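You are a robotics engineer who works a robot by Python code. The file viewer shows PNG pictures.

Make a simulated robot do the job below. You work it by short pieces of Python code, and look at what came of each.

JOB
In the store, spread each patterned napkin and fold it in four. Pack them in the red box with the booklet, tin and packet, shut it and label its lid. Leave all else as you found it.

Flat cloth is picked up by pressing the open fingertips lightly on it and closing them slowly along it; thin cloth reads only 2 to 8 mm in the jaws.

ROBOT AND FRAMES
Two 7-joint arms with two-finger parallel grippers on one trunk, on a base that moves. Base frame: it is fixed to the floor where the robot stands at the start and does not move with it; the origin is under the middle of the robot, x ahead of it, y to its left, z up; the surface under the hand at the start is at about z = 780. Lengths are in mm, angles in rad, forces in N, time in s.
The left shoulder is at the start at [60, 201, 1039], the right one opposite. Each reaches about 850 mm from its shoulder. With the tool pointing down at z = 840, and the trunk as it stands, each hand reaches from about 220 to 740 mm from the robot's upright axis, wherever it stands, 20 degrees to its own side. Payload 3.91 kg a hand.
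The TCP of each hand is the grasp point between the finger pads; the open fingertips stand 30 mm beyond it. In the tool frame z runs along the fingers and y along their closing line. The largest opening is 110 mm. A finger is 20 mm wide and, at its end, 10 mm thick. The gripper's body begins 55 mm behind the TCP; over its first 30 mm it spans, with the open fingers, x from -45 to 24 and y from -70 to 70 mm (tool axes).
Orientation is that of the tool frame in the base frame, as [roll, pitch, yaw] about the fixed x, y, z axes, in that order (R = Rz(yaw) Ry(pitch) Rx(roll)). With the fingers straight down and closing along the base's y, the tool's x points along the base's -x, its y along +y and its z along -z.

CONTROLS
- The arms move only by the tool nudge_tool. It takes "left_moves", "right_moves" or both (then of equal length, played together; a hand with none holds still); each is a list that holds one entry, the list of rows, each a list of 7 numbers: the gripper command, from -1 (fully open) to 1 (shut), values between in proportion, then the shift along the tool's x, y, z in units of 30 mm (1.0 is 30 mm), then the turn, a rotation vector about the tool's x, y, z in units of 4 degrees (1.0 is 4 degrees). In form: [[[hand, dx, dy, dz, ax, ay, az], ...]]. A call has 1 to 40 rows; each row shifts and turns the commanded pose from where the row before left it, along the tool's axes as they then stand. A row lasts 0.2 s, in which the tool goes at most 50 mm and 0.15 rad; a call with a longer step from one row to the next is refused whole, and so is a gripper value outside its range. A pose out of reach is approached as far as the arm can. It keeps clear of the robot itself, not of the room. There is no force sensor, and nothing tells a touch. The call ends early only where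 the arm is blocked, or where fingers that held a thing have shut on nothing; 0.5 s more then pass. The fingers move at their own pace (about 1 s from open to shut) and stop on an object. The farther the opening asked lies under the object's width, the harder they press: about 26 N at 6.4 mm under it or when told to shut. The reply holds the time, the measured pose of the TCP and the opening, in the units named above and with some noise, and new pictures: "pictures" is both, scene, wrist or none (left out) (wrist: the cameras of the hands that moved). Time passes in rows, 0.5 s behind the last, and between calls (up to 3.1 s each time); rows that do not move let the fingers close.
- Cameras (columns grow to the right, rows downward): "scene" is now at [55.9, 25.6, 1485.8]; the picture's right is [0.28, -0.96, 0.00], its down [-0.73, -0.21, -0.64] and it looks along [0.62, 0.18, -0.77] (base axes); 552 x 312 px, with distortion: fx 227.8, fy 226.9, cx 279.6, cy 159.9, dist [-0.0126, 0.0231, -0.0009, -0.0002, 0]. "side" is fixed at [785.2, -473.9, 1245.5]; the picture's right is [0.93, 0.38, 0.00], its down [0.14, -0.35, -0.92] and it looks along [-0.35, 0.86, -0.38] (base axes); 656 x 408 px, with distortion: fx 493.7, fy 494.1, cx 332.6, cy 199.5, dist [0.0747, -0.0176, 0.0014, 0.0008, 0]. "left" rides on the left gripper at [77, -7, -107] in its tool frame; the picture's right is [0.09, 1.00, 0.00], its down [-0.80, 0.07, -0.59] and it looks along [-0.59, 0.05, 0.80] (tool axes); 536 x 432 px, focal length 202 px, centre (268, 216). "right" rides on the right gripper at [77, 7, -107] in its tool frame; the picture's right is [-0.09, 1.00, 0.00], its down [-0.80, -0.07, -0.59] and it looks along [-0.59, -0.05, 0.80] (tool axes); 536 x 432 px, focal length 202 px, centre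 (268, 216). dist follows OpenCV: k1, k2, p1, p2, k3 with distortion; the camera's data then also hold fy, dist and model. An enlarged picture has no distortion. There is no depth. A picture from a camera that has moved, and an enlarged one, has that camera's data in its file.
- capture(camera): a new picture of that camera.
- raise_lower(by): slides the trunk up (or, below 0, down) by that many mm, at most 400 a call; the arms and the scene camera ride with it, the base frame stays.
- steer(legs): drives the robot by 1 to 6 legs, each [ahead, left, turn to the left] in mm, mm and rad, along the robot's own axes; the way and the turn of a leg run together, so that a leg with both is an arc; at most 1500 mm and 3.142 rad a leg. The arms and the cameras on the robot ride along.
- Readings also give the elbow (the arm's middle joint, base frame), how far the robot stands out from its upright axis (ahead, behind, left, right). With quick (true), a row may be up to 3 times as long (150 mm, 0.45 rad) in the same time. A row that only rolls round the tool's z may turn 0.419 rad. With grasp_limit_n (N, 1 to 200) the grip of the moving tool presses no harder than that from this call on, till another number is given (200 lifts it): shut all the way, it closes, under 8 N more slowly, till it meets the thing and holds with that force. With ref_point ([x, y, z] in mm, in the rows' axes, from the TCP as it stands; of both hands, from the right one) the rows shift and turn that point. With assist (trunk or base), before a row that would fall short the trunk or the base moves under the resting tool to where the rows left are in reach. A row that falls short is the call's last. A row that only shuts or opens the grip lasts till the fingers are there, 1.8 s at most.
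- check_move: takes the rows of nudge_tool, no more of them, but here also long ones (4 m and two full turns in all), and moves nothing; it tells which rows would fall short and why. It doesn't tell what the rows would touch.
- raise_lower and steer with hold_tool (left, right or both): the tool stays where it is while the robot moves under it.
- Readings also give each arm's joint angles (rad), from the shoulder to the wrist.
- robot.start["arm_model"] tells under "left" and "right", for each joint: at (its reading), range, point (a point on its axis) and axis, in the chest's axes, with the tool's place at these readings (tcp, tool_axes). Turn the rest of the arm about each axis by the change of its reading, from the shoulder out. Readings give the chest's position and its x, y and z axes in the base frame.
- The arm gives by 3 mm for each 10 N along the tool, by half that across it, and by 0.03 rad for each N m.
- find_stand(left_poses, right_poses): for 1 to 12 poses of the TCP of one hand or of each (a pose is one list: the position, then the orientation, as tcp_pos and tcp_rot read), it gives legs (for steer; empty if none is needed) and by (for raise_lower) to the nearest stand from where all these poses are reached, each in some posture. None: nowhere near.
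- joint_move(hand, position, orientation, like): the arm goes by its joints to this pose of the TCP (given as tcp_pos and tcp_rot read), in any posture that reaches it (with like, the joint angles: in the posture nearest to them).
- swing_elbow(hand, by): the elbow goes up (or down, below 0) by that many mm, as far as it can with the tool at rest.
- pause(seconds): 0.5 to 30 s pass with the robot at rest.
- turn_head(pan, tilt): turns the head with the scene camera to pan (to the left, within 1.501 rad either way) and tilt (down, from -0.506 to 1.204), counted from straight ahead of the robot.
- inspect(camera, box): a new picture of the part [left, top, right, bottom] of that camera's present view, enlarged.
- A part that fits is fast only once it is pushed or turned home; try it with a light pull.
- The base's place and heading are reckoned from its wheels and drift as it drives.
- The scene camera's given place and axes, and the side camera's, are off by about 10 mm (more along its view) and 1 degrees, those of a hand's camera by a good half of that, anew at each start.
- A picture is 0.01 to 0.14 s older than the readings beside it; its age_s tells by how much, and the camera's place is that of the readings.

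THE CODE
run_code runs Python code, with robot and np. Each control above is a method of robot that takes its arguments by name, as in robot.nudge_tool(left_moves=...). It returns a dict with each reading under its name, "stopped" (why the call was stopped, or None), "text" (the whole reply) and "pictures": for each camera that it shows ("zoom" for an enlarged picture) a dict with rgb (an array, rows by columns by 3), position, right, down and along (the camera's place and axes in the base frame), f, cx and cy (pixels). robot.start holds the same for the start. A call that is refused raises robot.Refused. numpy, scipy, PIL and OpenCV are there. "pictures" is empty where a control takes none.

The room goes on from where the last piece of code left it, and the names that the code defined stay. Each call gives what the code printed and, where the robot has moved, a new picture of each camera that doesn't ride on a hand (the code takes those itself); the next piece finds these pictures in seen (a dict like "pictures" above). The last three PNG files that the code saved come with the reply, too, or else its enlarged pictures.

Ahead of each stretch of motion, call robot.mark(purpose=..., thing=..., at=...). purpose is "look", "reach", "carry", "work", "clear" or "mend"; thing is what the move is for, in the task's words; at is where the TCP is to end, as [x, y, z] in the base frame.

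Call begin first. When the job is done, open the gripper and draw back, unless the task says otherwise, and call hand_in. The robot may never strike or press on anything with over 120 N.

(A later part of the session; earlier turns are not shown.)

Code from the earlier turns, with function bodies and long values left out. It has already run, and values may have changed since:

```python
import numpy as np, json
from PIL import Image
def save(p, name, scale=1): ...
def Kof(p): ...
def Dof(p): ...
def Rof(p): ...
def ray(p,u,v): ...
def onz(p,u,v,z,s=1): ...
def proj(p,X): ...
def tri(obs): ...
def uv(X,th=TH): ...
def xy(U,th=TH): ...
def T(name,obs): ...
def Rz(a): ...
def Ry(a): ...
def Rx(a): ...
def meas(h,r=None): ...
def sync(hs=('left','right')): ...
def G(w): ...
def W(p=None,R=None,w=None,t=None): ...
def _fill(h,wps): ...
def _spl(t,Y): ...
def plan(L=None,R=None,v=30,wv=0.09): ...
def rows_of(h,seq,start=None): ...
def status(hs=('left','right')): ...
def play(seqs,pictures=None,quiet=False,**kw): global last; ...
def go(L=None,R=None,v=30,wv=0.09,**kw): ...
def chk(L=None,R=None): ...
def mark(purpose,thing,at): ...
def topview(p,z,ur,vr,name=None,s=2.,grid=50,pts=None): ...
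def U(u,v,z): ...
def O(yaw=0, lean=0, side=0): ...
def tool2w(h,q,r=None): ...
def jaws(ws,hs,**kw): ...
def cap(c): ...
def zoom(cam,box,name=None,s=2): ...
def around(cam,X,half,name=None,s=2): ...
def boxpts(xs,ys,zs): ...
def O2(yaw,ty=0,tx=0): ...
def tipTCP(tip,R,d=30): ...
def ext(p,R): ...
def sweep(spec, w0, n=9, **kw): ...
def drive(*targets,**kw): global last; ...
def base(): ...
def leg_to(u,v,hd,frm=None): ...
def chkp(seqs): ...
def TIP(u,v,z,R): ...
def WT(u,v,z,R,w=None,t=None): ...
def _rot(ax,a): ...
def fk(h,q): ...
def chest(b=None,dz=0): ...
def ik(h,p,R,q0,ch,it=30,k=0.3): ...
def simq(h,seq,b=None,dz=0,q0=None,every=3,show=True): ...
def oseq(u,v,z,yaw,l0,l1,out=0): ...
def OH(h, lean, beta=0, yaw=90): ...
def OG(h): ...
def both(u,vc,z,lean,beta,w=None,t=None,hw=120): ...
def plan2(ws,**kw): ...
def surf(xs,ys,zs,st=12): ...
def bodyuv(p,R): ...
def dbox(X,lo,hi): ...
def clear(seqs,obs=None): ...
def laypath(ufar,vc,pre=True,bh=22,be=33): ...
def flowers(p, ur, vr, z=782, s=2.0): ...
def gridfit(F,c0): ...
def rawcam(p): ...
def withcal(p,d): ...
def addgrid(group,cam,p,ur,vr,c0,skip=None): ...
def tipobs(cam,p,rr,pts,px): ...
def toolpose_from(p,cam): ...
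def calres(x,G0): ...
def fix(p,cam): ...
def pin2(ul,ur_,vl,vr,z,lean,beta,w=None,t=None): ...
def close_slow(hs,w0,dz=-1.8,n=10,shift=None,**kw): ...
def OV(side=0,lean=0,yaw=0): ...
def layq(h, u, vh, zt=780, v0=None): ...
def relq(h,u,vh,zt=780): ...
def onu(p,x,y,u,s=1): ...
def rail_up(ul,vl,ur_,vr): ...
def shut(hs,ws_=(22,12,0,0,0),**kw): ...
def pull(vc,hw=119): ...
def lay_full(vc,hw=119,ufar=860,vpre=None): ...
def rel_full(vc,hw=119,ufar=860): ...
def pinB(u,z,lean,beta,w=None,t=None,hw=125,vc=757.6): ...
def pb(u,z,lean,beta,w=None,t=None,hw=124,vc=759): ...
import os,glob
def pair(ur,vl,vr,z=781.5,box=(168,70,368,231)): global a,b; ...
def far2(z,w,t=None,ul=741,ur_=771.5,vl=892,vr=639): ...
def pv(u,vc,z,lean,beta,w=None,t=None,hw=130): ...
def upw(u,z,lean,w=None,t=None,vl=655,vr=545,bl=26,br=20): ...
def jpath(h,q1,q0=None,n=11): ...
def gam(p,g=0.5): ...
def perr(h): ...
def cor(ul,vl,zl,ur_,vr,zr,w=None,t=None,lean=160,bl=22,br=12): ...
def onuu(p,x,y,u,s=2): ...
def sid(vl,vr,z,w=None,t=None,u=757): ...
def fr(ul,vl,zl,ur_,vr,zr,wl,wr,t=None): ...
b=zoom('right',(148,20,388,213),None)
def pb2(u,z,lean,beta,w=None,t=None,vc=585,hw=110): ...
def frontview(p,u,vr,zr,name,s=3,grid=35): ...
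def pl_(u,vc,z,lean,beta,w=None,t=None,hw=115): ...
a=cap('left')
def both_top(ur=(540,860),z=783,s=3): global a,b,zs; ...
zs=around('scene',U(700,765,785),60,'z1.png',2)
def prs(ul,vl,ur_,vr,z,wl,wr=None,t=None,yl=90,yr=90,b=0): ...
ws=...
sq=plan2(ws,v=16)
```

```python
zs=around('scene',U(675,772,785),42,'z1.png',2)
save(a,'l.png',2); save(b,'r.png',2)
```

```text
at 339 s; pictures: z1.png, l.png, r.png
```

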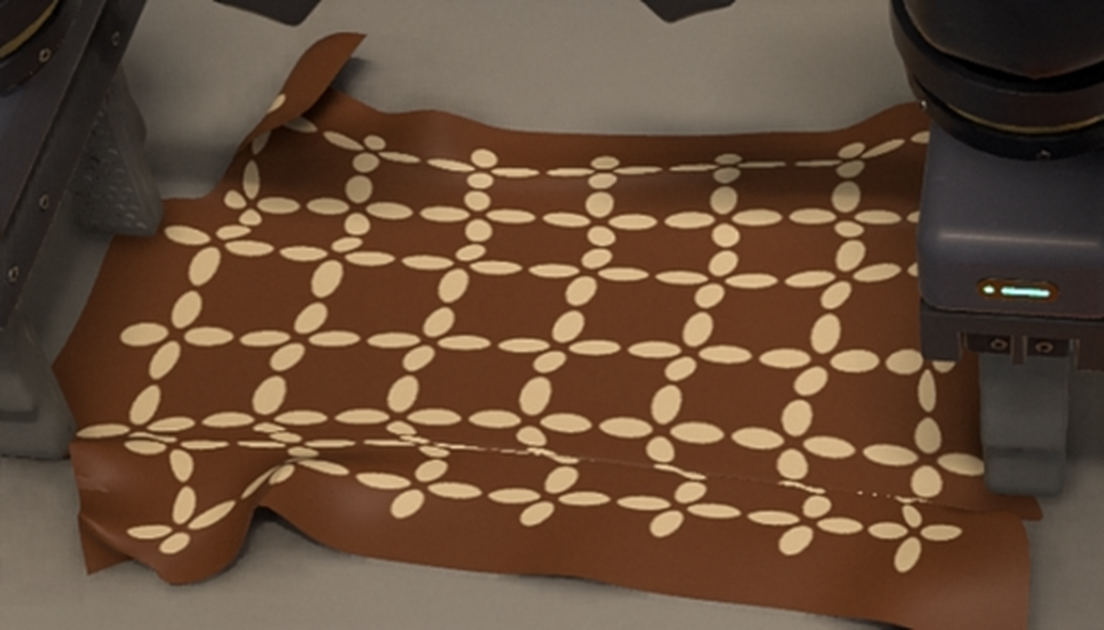

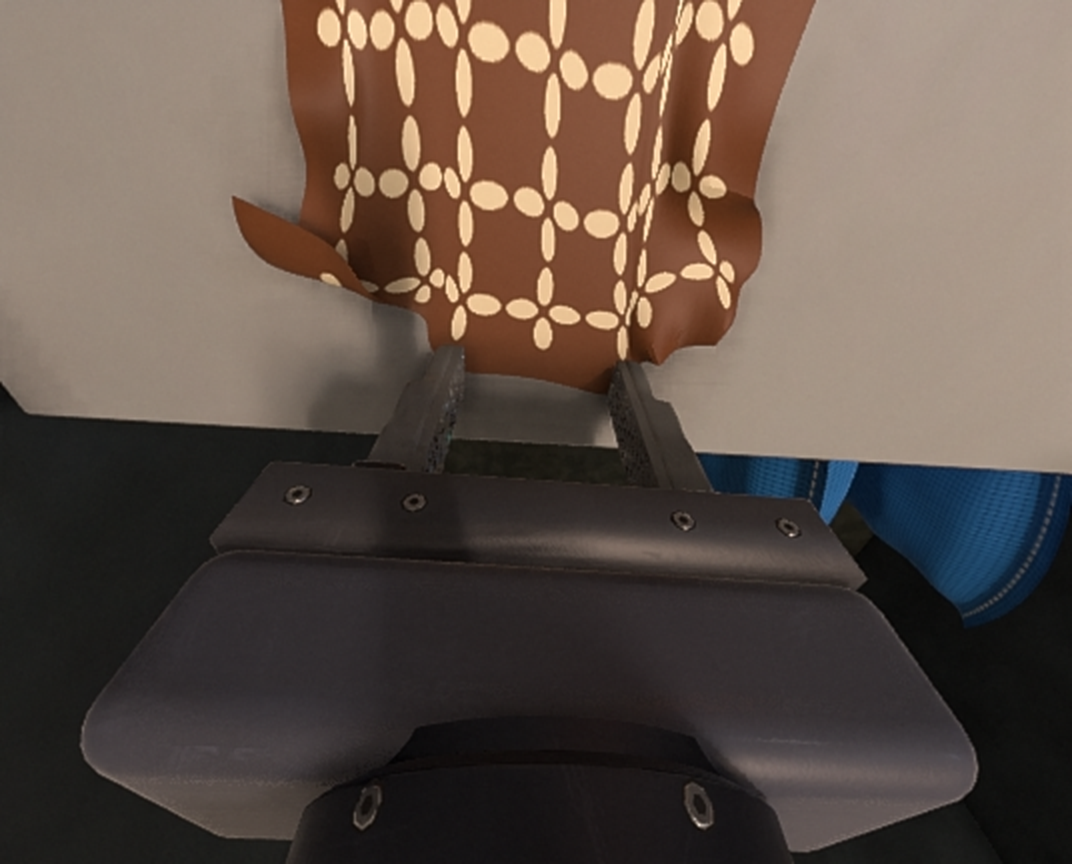

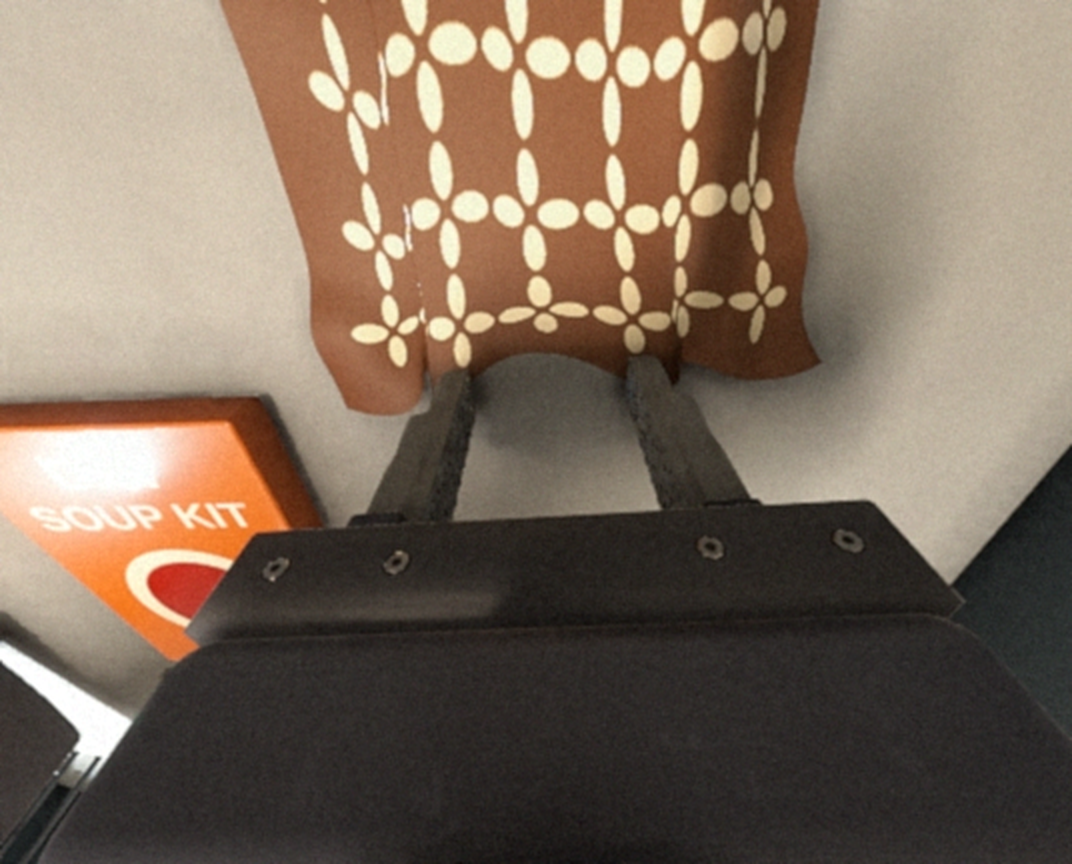

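```python
import inspect as _i
print(status() if callable(status) else status)
both_top((520,820),782,2.5)
```

```text
left uvz [667.  902.8 810.7] err [ 2.  -0.7  2.4] rot err 0.3 w 58.5 elbow [ 417. 1004. 1179.] q [0.623, 0.916, 0.599, 1.475, -0.977, 1.021, 1.904]
right uvz [669.8 642.1 811.4] err [1.8 2.6 3.1] rot err 0.4 w 57.7 elbow [ 454.  520. 1213.] q [-0.632, 1.218, -0.314, 1.216, 0.009, 0.88, 2.059]
None
at 339 s; pictures: t1.png
```

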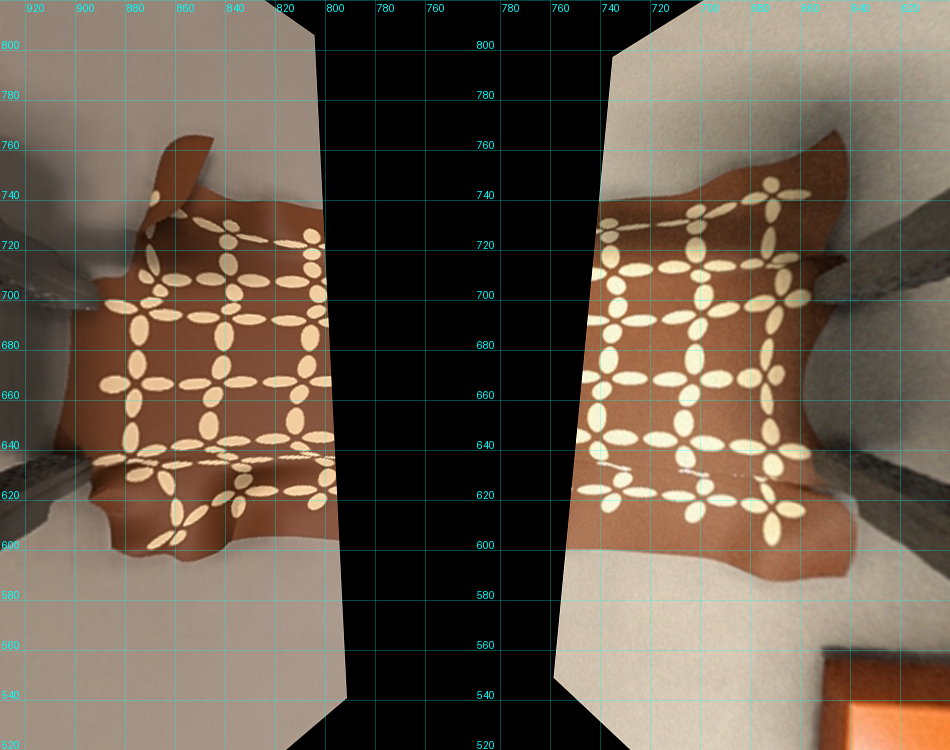

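```python
zs=around('scene',U(670,770,790),170,'z1.png',2)
a=cap('left'); b=cap('right')
Image.fromarray(np.hstack([a['rgb'],b['rgb']]).astype(np.uint8)).resize((2144,864),Image.LANCZOS).save('z2.png')
```

```text
at 339 s; pictures: z1.png
```

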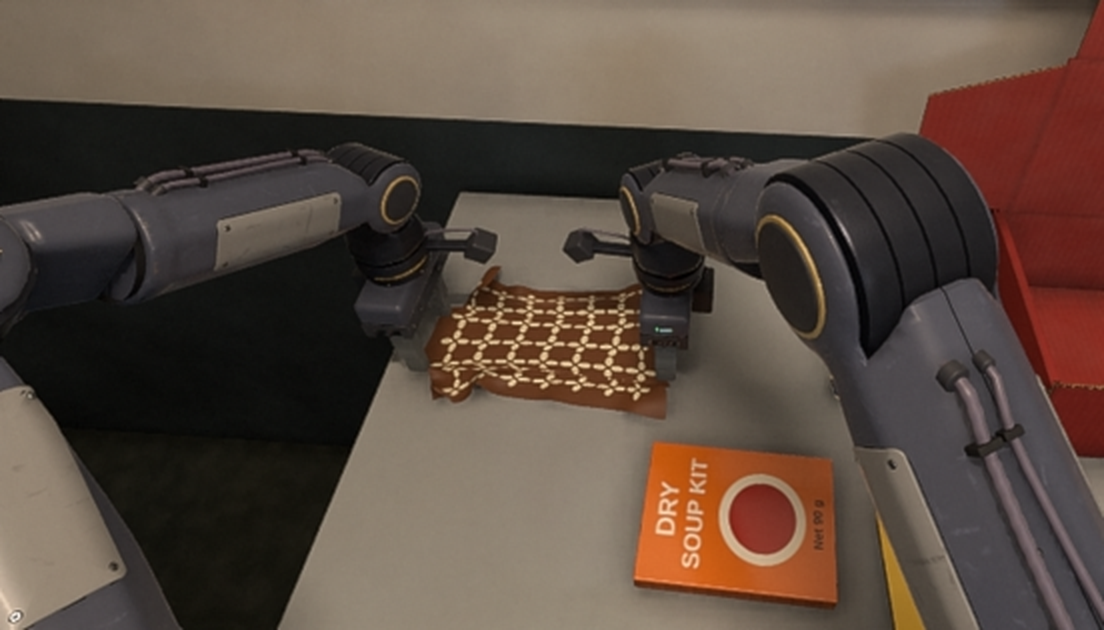

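```python
zs=around('scene',U(670,770,790),68,'z1.png',2)
za=around('left',U(670,850,790),130,'z3.png',2)
zb=around('right',U(670,700,790),130,'z4.png',2)
```

```text
at 339 s; pictures: z1.png, z3.png, z4.png
```

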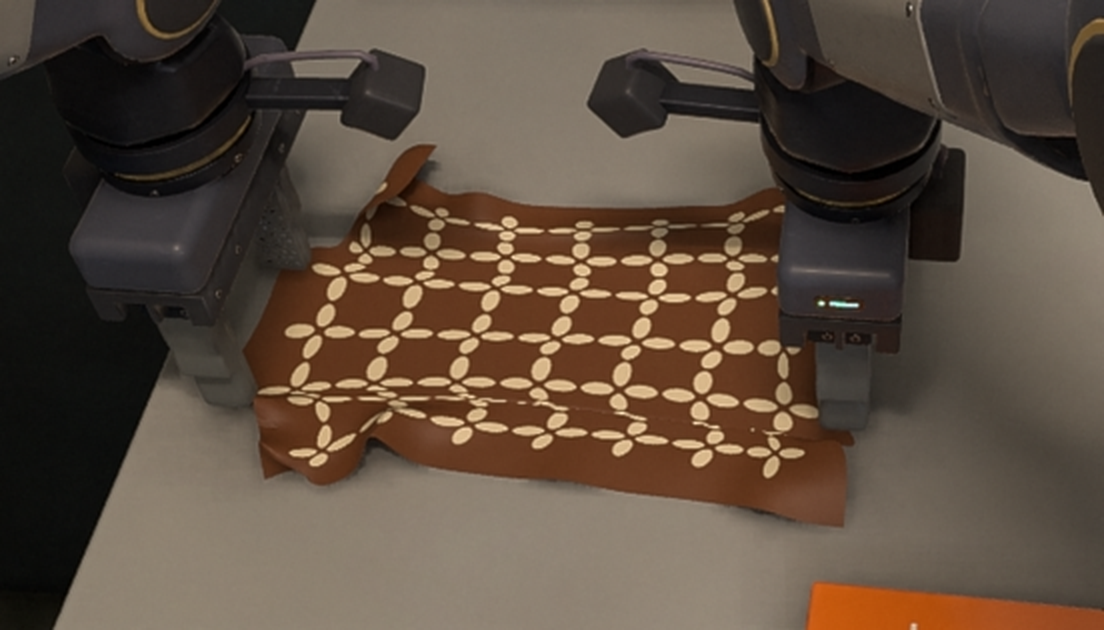

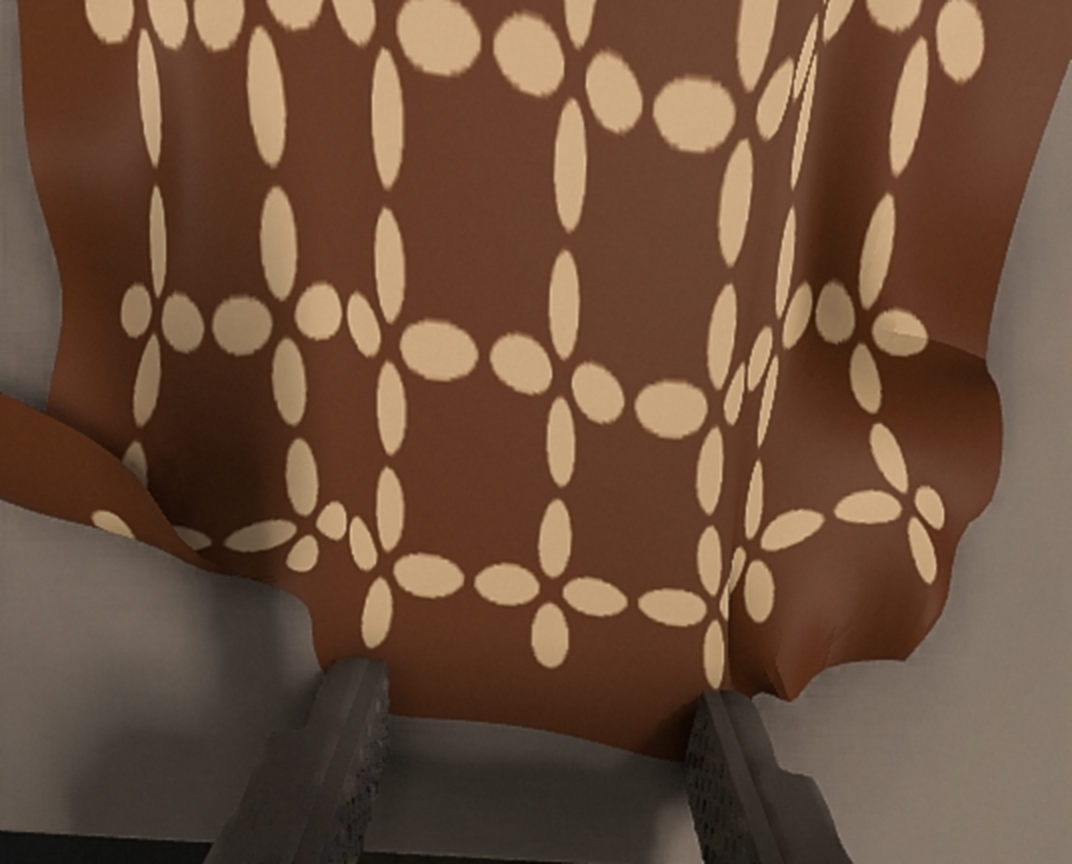

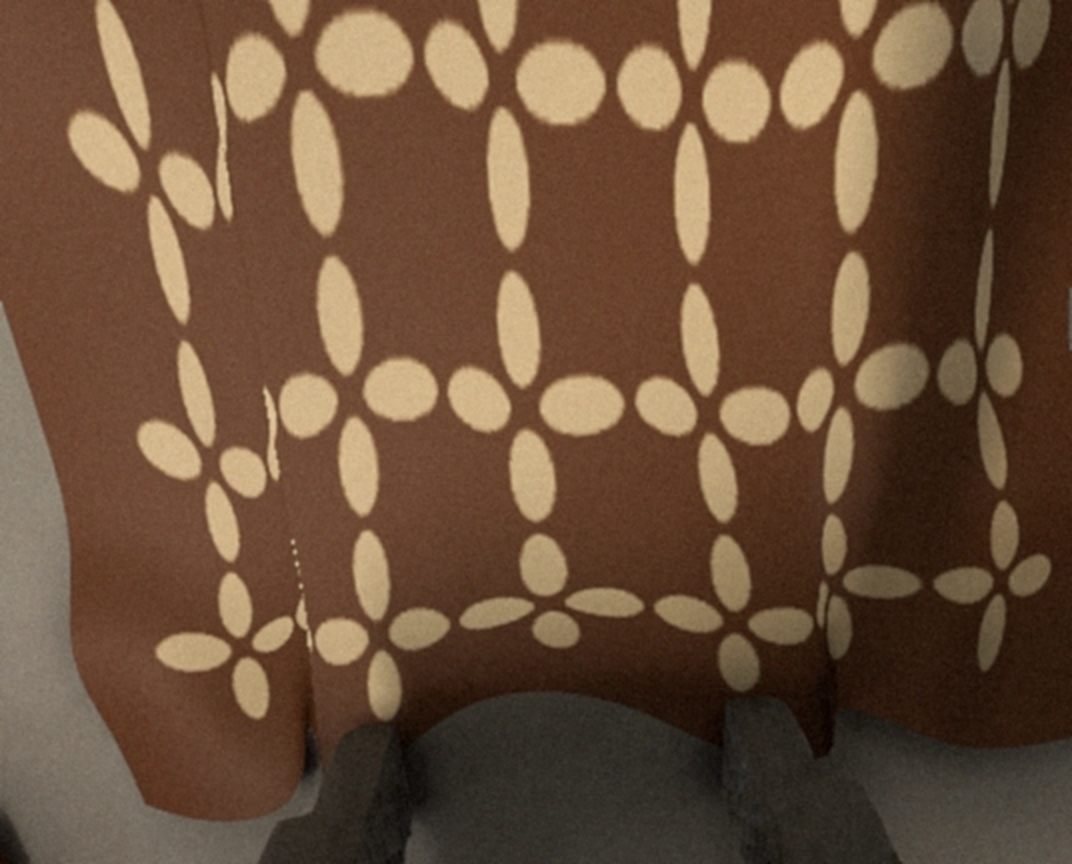

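```python
for n,s_,o,q in [('r4c1',(319,332),za,(551,594)),('r4c2',(398,334),za,(561,381)),('r4c3',(478,335),za,(577,72)),('r4c5',(637,343),zb,(500,68)),('r4c6',(718,347),zb,(525,402)),('r4c7',(783,350),zb,(548,606)),
                 ('r3c2',(378,384),za,(716,412)),('r3c6',(702,402),zb,(350,398)),('r5c2',(418,280),za,(390,338)),('r5c6',(733,298),zb,(708,412)),('r6c2',(434,253),za,(284,320)),('r6c6',(733,258),zb,(845,385)),
                 ('r7c2',(441,219),za,(156,317)),('r7c6',(737,224),zb,(981,368)),('r1c6',(709,446),zb,(210,462)),('r1c1',(322,452),za,(910,503))]:
    X,e=tri([(zs,s_[0],s_[1],2),(o,q[0],q[1],2)]); print(n,np.round(uv(X),1),e)
```

```text
r4c1 [666.3 876.  783.1] [0.1, 0.1]
r4c2 [667.1 842.4 782.5] [1.1, 1.1]
r4c3 [667.7 807.4 782.5] [1.4, 1.4]
r4c5 [669.1 737.6 780.7] [1.0, 1.0]
r4c6 [668.7 702.  780.1] [1.0, 1.0]
r4c7 [669.1 672.6 779.9] [0.0, 0.0]
r3c2 [642.8 845.2 782.1] [1.4, 1.4]
r3c6 [642.9 705.2 778.7] [0.5, 0.5]
r5c2 [691.9 838.3 787.3] [0.4, 0.4]
r5c6 [695.6 698.3 777.7] [0.6, 0.6]
r6c2 [708.1 836.4 784. ] [1.3, 1.3]
r6c6 [714.6 700.4 780.7] [0.6, 0.6]
r7c2 [726.5 837.2 784.3] [1.1, 1.1]
r7c6 [733.8 700.8 779.8] [0.5, 0.5]
r1c6 [620.9 699.2 781.9] [0.5, 0.5]
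r1c1 [609.2 857.8 784.6] [0.0, 0.0]
at 339 s; pictures: none, as the robot has not moved
```

```python
mark('mend','brown napkin',U(667,900,850))
ws=[prs(665,900,668,643,778.5,59,yl=88,b=1,t=5),prs(665,899,668,644,782,59,yl=88,b=1,t=5),prs(665,899,668,644,788,59,yl=88,b=1,t=3),prs(665,902,668,641,835,62,yl=88,b=1,t=3)]
play(plan2(ws))
both_top((520,820),782,2.5)
zs=around('scene',U(670,770,790),68,'z1.png',2)
```

```text
rows 16 t 343.2
left uvz [665.6 903.7 864.6] err [ 0.6  1.1 -0.4] rot err 0.2 w 62.2 elbow [ 399. 1001. 1208.] q [0.627, 0.808, 0.654, 1.487, -0.913, 1.108, 1.878]
right uvz [669.8 639.9 864.6] err [ 1.8 -0.6 -0.4] rot err 0.1 w 61.9 elbow [ 437.  510. 1240.] q [-0.667, 1.121, -0.33, 1.218, 0.003, 0.986, 2.059]
at 343 s; pictures: scene, side, t1.png, z1.png
```

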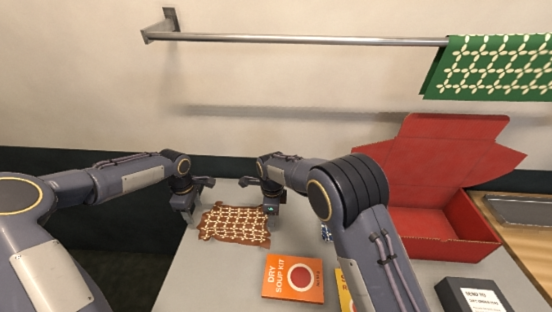

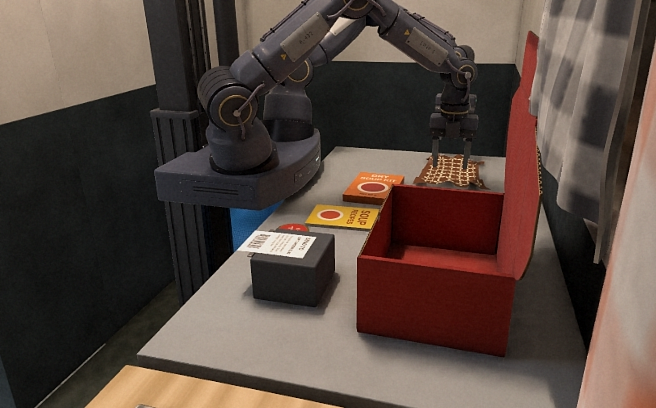

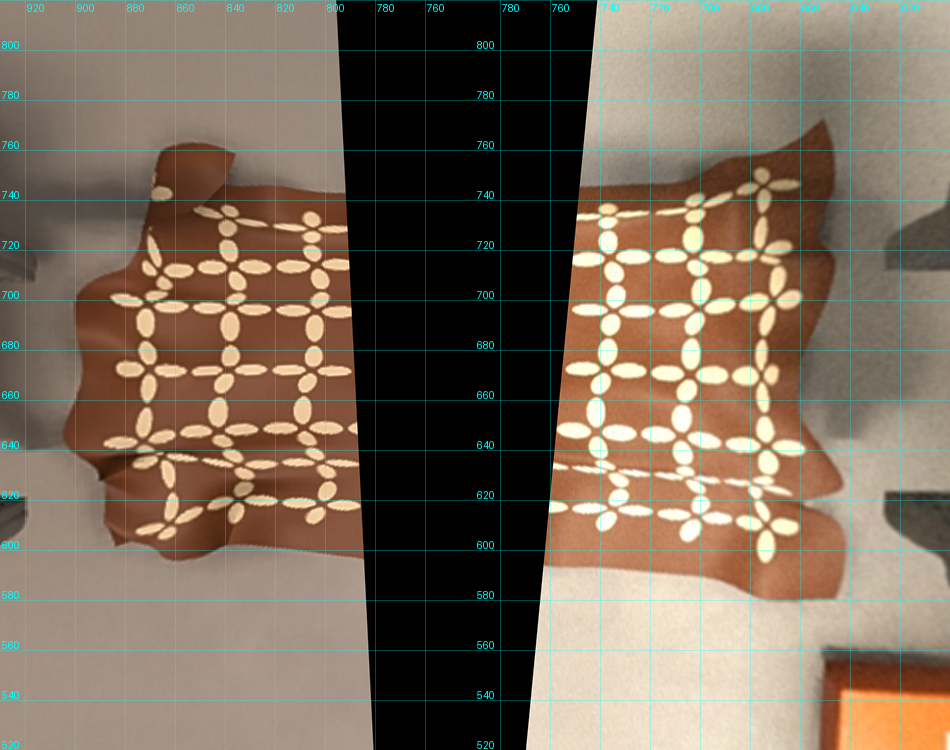

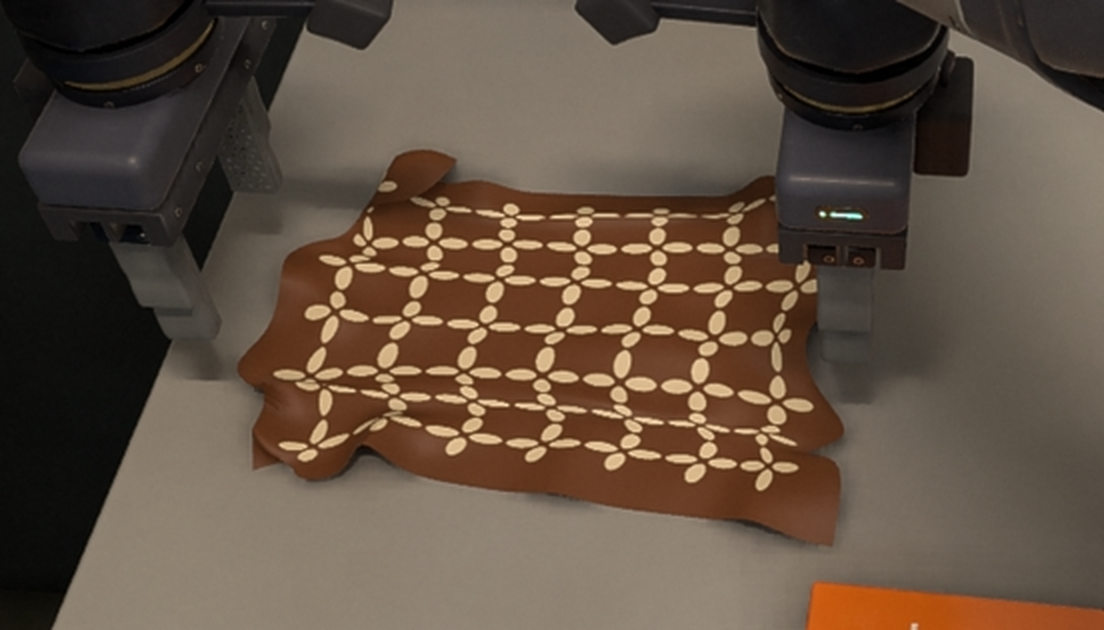

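```python
print([ (j['range']) for j in robot.start['arm_model']['left']['joints']] if 'joints' in robot.start['arm_model']['left'] else robot.start['arm_model']['left'])
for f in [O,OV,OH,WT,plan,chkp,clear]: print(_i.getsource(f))
def lw(uf,un,vf,vn,zf,zn,w,t=None,lf=0,ln=12,yf=0,yn=0):
    return {'left':WT(uf,vf,zf,OH('left',lf,0,yf),w,t),'right':WT(un,vn,zn,OH('right',ln,0,yn),w,t)}
print(np.round(OH('left',0,0,0),2)); print(np.round(OV(0),2)); print(np.round(OH('left',0,0,90),2)); print(np.round(OH('right',12,0,0),2))
```

```text
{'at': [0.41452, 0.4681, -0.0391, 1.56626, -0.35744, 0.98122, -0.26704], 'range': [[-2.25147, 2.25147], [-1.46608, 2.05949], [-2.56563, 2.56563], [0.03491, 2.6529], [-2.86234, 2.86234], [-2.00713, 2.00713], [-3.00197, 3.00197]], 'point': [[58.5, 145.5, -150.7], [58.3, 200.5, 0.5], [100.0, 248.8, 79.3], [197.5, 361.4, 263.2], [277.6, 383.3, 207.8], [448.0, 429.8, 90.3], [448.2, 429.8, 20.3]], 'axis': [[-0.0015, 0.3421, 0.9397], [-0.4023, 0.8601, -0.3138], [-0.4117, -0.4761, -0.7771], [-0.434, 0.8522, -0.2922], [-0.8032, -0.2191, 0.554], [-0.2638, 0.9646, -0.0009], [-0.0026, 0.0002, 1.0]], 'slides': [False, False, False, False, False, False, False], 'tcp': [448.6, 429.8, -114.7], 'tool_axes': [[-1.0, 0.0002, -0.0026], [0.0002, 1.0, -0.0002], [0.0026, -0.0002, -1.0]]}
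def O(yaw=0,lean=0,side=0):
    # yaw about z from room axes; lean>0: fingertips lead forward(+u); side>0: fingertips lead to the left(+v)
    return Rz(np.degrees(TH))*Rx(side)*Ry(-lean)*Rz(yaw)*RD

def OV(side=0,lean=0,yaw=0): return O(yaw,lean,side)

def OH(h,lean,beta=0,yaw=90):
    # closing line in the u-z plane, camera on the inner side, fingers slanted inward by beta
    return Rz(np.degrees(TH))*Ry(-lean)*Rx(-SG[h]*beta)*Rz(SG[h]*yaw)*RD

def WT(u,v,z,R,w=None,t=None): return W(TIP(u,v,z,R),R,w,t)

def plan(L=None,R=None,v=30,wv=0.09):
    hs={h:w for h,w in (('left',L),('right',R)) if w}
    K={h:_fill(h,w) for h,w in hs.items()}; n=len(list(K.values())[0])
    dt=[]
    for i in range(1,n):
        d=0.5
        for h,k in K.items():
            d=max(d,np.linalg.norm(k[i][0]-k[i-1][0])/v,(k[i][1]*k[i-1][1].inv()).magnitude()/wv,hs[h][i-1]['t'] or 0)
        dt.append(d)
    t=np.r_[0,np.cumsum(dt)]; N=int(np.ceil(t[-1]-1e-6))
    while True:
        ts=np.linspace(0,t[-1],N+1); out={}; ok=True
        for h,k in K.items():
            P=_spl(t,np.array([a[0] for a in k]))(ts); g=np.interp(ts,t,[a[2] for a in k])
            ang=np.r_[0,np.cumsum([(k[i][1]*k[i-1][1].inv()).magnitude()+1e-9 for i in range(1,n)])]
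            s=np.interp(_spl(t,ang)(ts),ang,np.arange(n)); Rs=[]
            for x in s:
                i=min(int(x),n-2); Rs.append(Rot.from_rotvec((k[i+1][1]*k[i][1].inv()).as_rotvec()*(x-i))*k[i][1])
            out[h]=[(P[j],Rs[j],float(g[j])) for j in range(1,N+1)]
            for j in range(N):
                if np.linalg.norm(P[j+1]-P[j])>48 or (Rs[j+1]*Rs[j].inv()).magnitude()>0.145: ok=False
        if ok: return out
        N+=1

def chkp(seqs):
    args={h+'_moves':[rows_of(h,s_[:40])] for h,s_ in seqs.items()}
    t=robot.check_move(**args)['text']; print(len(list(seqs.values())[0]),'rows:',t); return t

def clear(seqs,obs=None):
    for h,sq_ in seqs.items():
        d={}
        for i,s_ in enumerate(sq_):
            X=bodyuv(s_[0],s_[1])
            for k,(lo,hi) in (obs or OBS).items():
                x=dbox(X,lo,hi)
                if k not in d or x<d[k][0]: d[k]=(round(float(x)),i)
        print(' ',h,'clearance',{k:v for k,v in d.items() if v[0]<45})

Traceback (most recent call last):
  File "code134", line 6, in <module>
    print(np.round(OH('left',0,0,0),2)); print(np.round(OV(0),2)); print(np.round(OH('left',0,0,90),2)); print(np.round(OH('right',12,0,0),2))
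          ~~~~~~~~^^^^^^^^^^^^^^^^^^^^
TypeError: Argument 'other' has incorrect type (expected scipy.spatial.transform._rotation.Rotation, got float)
at 343 s; pictures: none, as the robot has not moved
```

```python
ws=[lw(735,585,865,665,850,850,80,lf=0,ln=10,yf=45,yn=45),lw(750,592,770,745,832,832,93,ln=14,yf=5,yn=5),lw(750,600,755,754,806,808,93,ln=14,t=2)]
sq=plan2(ws+[lw(750,603,755,754,779,781,93,ln=14),lw(845,575,755,754,779,781,93,ln=14,lf=4)])
chkp(sq); clear(sq)
```

```text
23 rows: every row is in reach
  left clearance {'wall': (28, 22)}
  right clearance {}
at 343 s; pictures: scene, side
```

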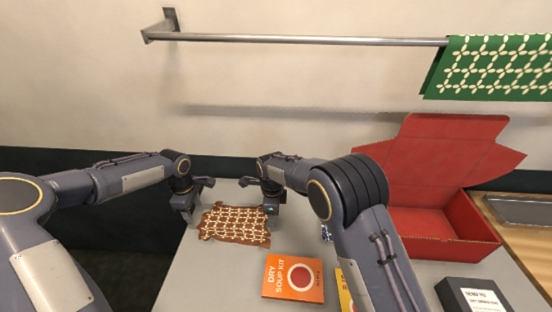

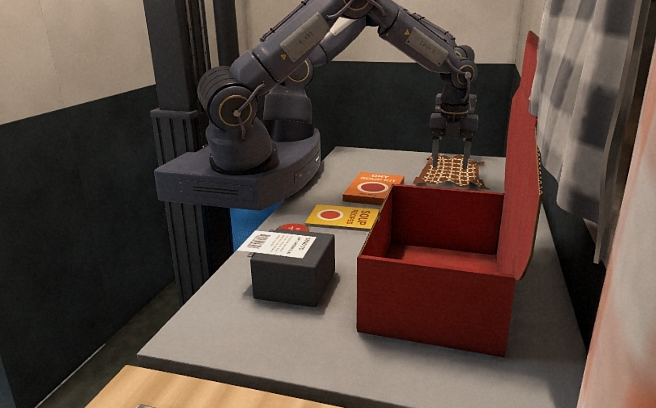

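```python
from scipy.spatial import cKDTree
def gap(sq):
    d=[cKDTree(bodyuv(l[0],l[1])).query(bodyuv(r[0],r[1]))[0].min() for l,r in zip(sq['left'],sq['right'])]
    return np.round(d)
sq=plan2(ws); print(gap(sq))
if gap(sq).min()>15:
    mark('mend','brown napkin',U(750,755,836))
    play(sq)
    a=cap('left'); b=cap('right')
    topview(a,784,(640,840),(620,920),'t1.png',3,20); topview(b,784,(540,740),(620,920),'t2.png',3,20)
```

```text
[62. 57. 53. 53. 63. 84. 86. 89. 92. 83. 69. 56. 48. 43. 42. 38. 38. 35.
 32.]
rows 19 t 347.5
left uvz [751.8 756.1 835.2] err [ 1.8  1.1 -0.8] rot err 0.2 w 93.2 elbow [ 498.  920. 1126.] q [0.309, 1.183, 0.771, 1.119, -1.124, 1.299, 0.583]
right uvz [594.7 753.9 837.2] err [ 1.9 -0.1  0.1] rot err 0.3 w 93.0 elbow [ 407.  558. 1240.] q [-0.838, 1.178, -0.08, 1.365, -0.513, 0.745, 1.162]
at 347 s; pictures: scene, side, t1.png, t2.png
```

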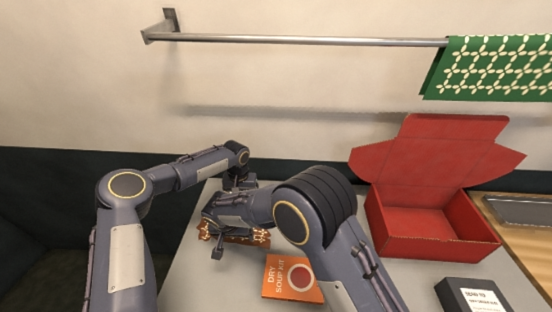

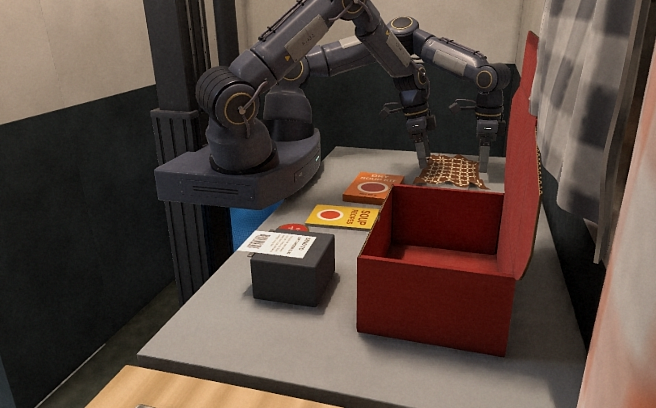

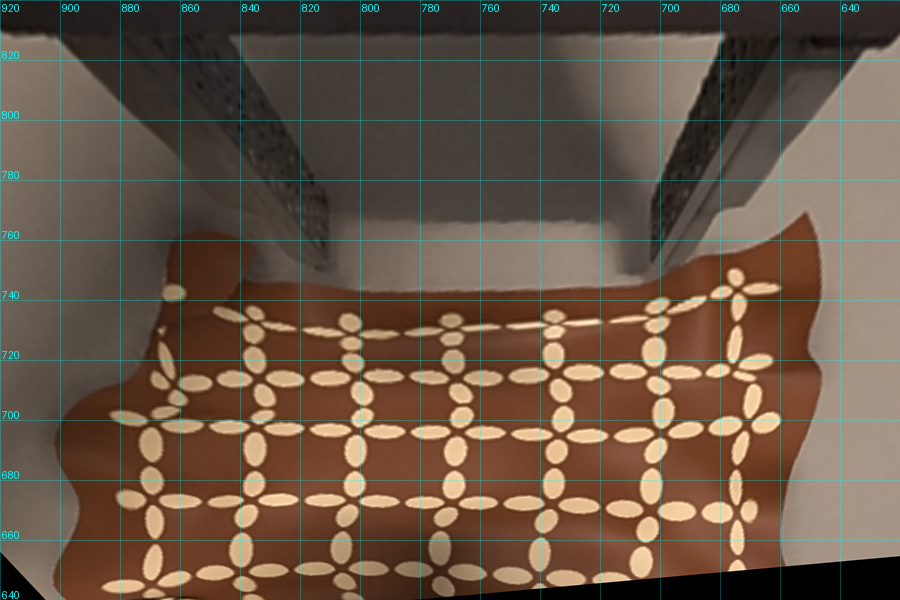

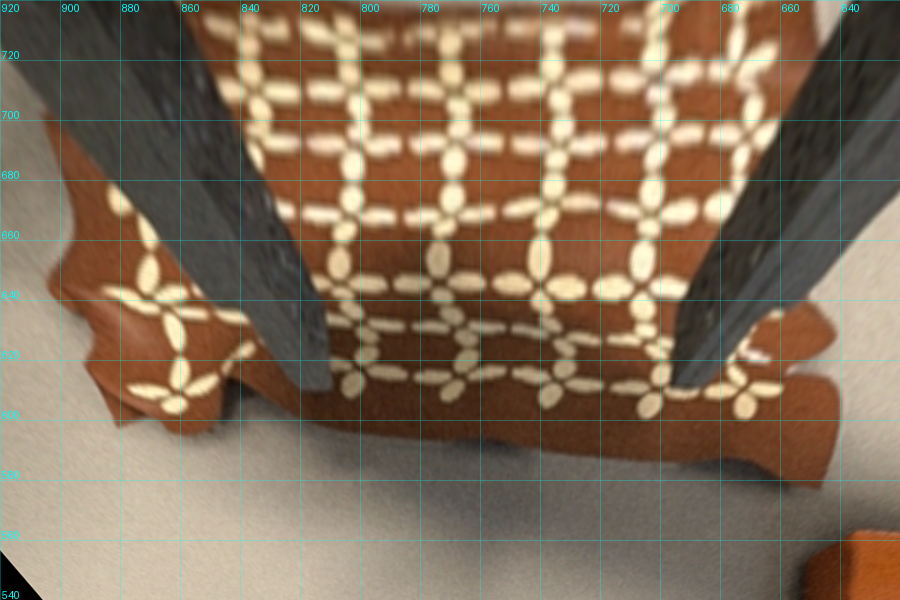

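```python
k=dict(lf=-2,ln=7,yn=5.5,yf=-1)
ws=[lw(746,596,752,752,790,791,92,t=2,**k),lw(746,596,752,752,779,780,92,t=3,**k),lw(746,596,752,752,778.3,779.3,92,t=2,**k)]
sq=plan2(ws); print(gap(sq)); t=chkp(sq)
if gap(sq).min()>10 and 'every row' in t:
    mark('mend','brown napkin',U(785,752,808))
    play(sq)
    k=dict(lf=0,ln=4,yn=3,yf=0)
    play(plan2([lw(783,588,752,752,778.3,779,93,t=10,**k)]))
    a=cap('left'); b=cap('right')
    topview(a,782,(660,840),(620,920),'t1.png',3,20); topview(b,782,(540,780),(620,920),'t2.png',3,20)
```

```text
[28. 22. 22. 22. 22. 22. 22.]
7 rows: every row is in reach
rows 7 t 349.1
left uvz [748.7 752.7 810.6] err [1.7 0.7 2.3] rot err 0.2 w 91.3 elbow [ 505.  916. 1107.] q [0.312, 1.244, 0.773, 1.084, -1.141, 1.307, 0.557]
right uvz [593.8 751.7 811.6] err [ 1.5 -0.3  2.5] rot err 0.5 w 89.9 elbow [ 430.  556. 1216.] q [-0.766, 1.248, -0.035, 1.279, -0.433, 0.817, 1.148]
rows 10 t 351.5
left uvz [784.4 752.9 810.2] err [1.4 0.9 1.9] rot err 0.7 w 91.3 elbow [ 516.  894. 1094.] q [0.257, 1.306, 0.763, 0.901, -1.133, 1.319, 0.476]
right uvz [588.5 751.9 811.3] err [ 2.6 -0.1  2.4] rot err 0.3 w 92.1 elbow [ 436.  550. 1212.] q [-0.735, 1.253, 0.003, 1.26, -0.417, 0.862, 1.082]
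at 352 s; pictures: scene, side, t1.png, t2.png
```

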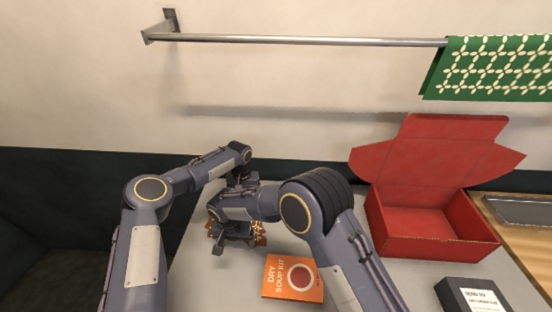

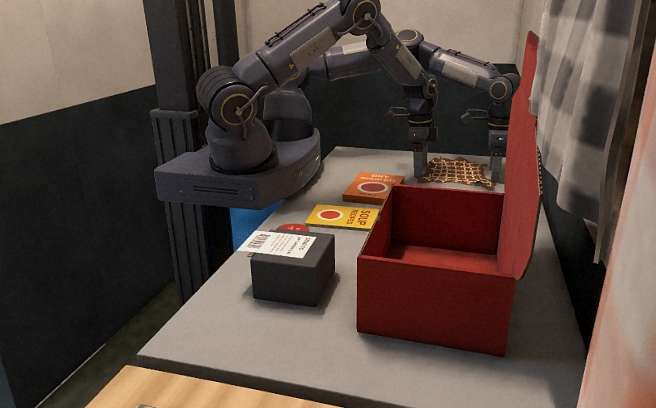

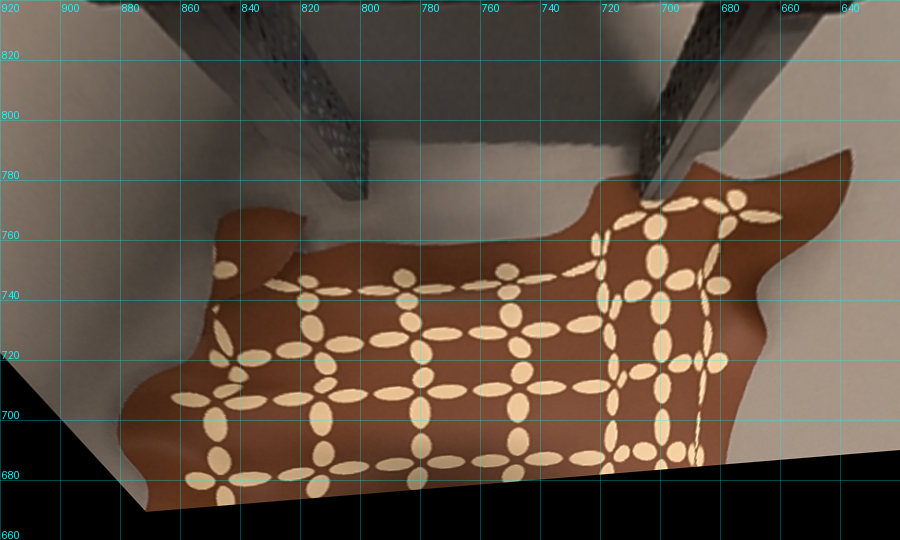

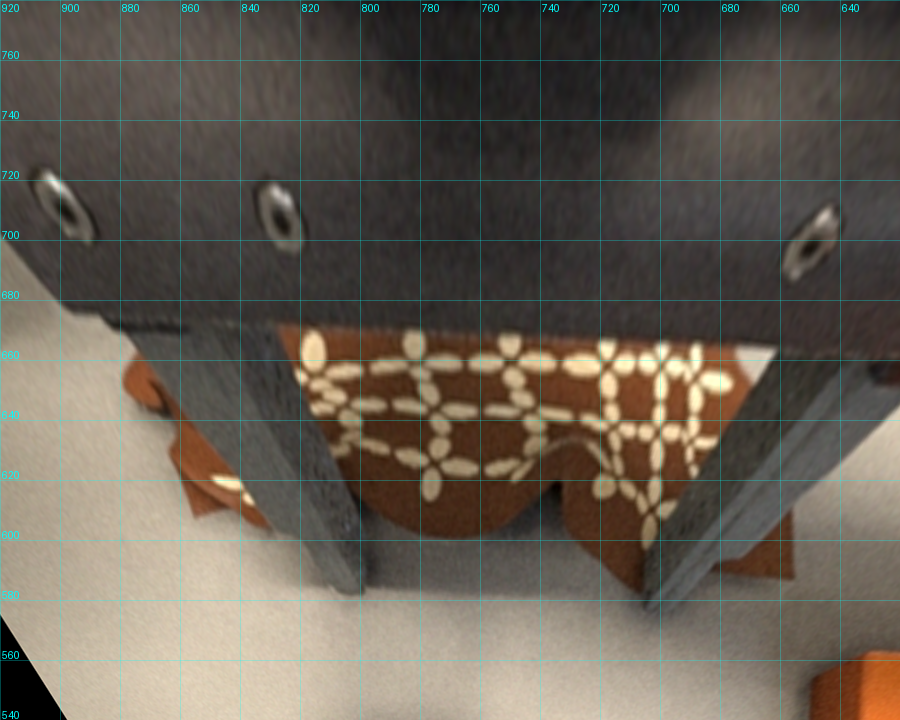

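```python
k=dict(lf=-2,ln=7,yn=5.5,yf=-1)
mark('mend','brown napkin',U(750,755,860))
ws=[lw(748,596,752,752,778.3,779.3,92,t=8,**k),lw(748,596,752,752,788,789,92,t=4,**k),lw(755,590,760,745,832,832,85,lf=0,ln=12,yf=5,yn=5)]
sq=plan2(ws); print(gap(sq)); play(sq)
a=cap('left'); b=cap('right')
topview(a,782,(620,820),(620,920),'t1.png',3,20); topview(b,782,(540,740),(620,920),'t2.png',3,20)
```

```text
[55. 52. 47. 41. 35. 30. 26. 24. 24. 24. 24. 24. 29. 40.]
rows 14 t 360.7
left uvz [755.9 761.1 860.8] err [ 0.9  1.1 -1.2] rot err 0.2 w 85.4 elbow [ 494.  919. 1138.] q [0.297, 1.147, 0.778, 1.091, -1.091, 1.342, 0.639]
right uvz [585.3 744.7 860.9] err [ 1.5 -0.3 -0.4] rot err 0.4 w 85.1 elbow [ 398.  545. 1257.] q [-0.846, 1.11, -0.082, 1.4, -0.459, 0.794, 1.206]
at 361 s; pictures: scene, side, t1.png, t2.png
```

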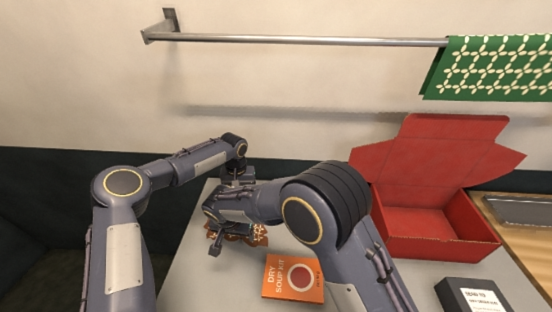

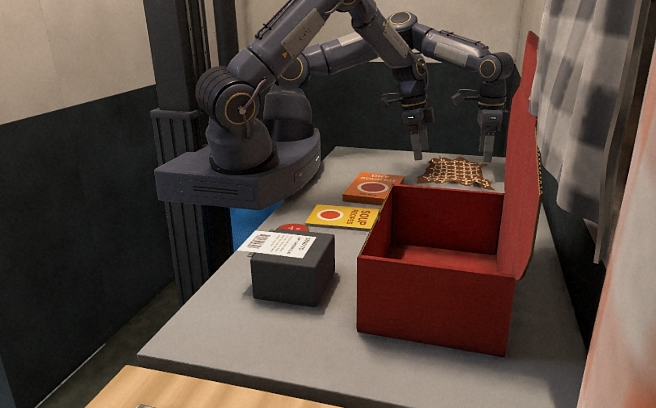

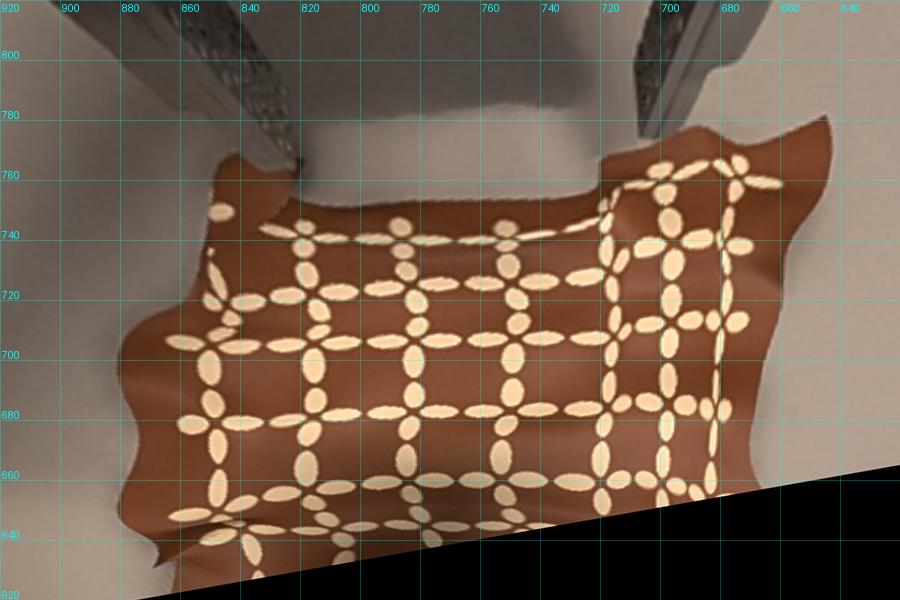

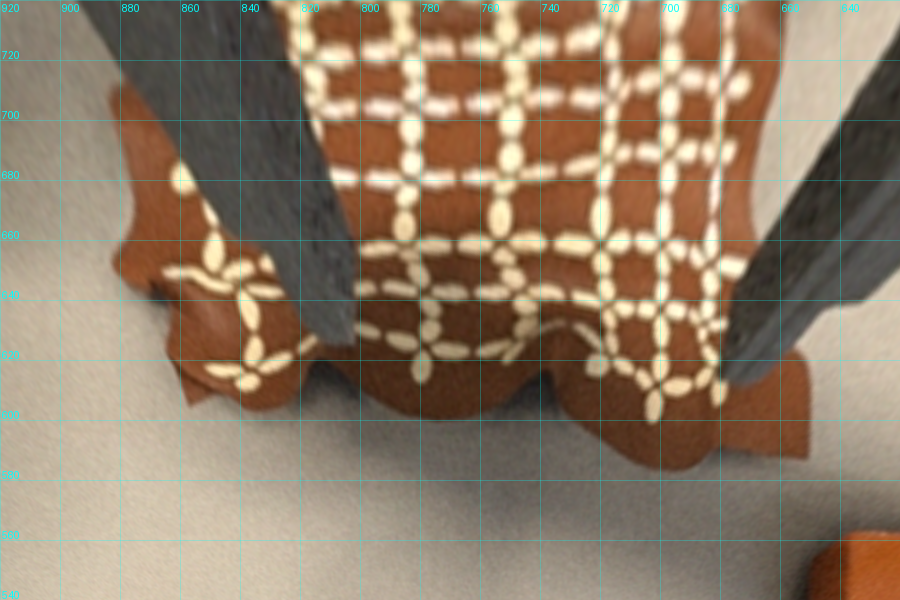

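```python
mark('mend','brown napkin',U(677,882,838))
ws=[lw(735,600,860,680,850,850,70,lf=0,ln=8,yf=48,yn=48),prs(680,884,680,652,835,58,72,yl=88,yr=88),prs(677,882,682,655,806,58,74,yl=90,yr=90,t=2)]
sq=plan2(ws); print(gap(sq)); t=chkp(sq)
if gap(sq).min()>15 and 'every row' in t:
    play(sq); both_top((540,820),782,3)
```

```text
[40. 38. 39. 35. 36. 41. 51. 62. 62. 58. 56. 48. 28. 23. 25. 28. 30. 29.
 27.]
19 rows: every row is in reach
rows 19 t 365.0
left uvz [678.3 882.6 835.7] err [ 1.3  0.6 -0.3] rot err 0.2 w 59.4 elbow [ 424.  990. 1190.] q [0.559, 0.895, 0.611, 1.454, -0.963, 1.082, 1.983]
right uvz [683.7 655.1 835.5] err [ 1.7  0.1 -0.5] rot err 0.3 w 74.2 elbow [ 452.  526. 1210.] q [-0.646, 1.232, -0.314, 1.1, -0.01, 1.004, 2.082]
at 365 s; pictures: scene, side, t1.png
```

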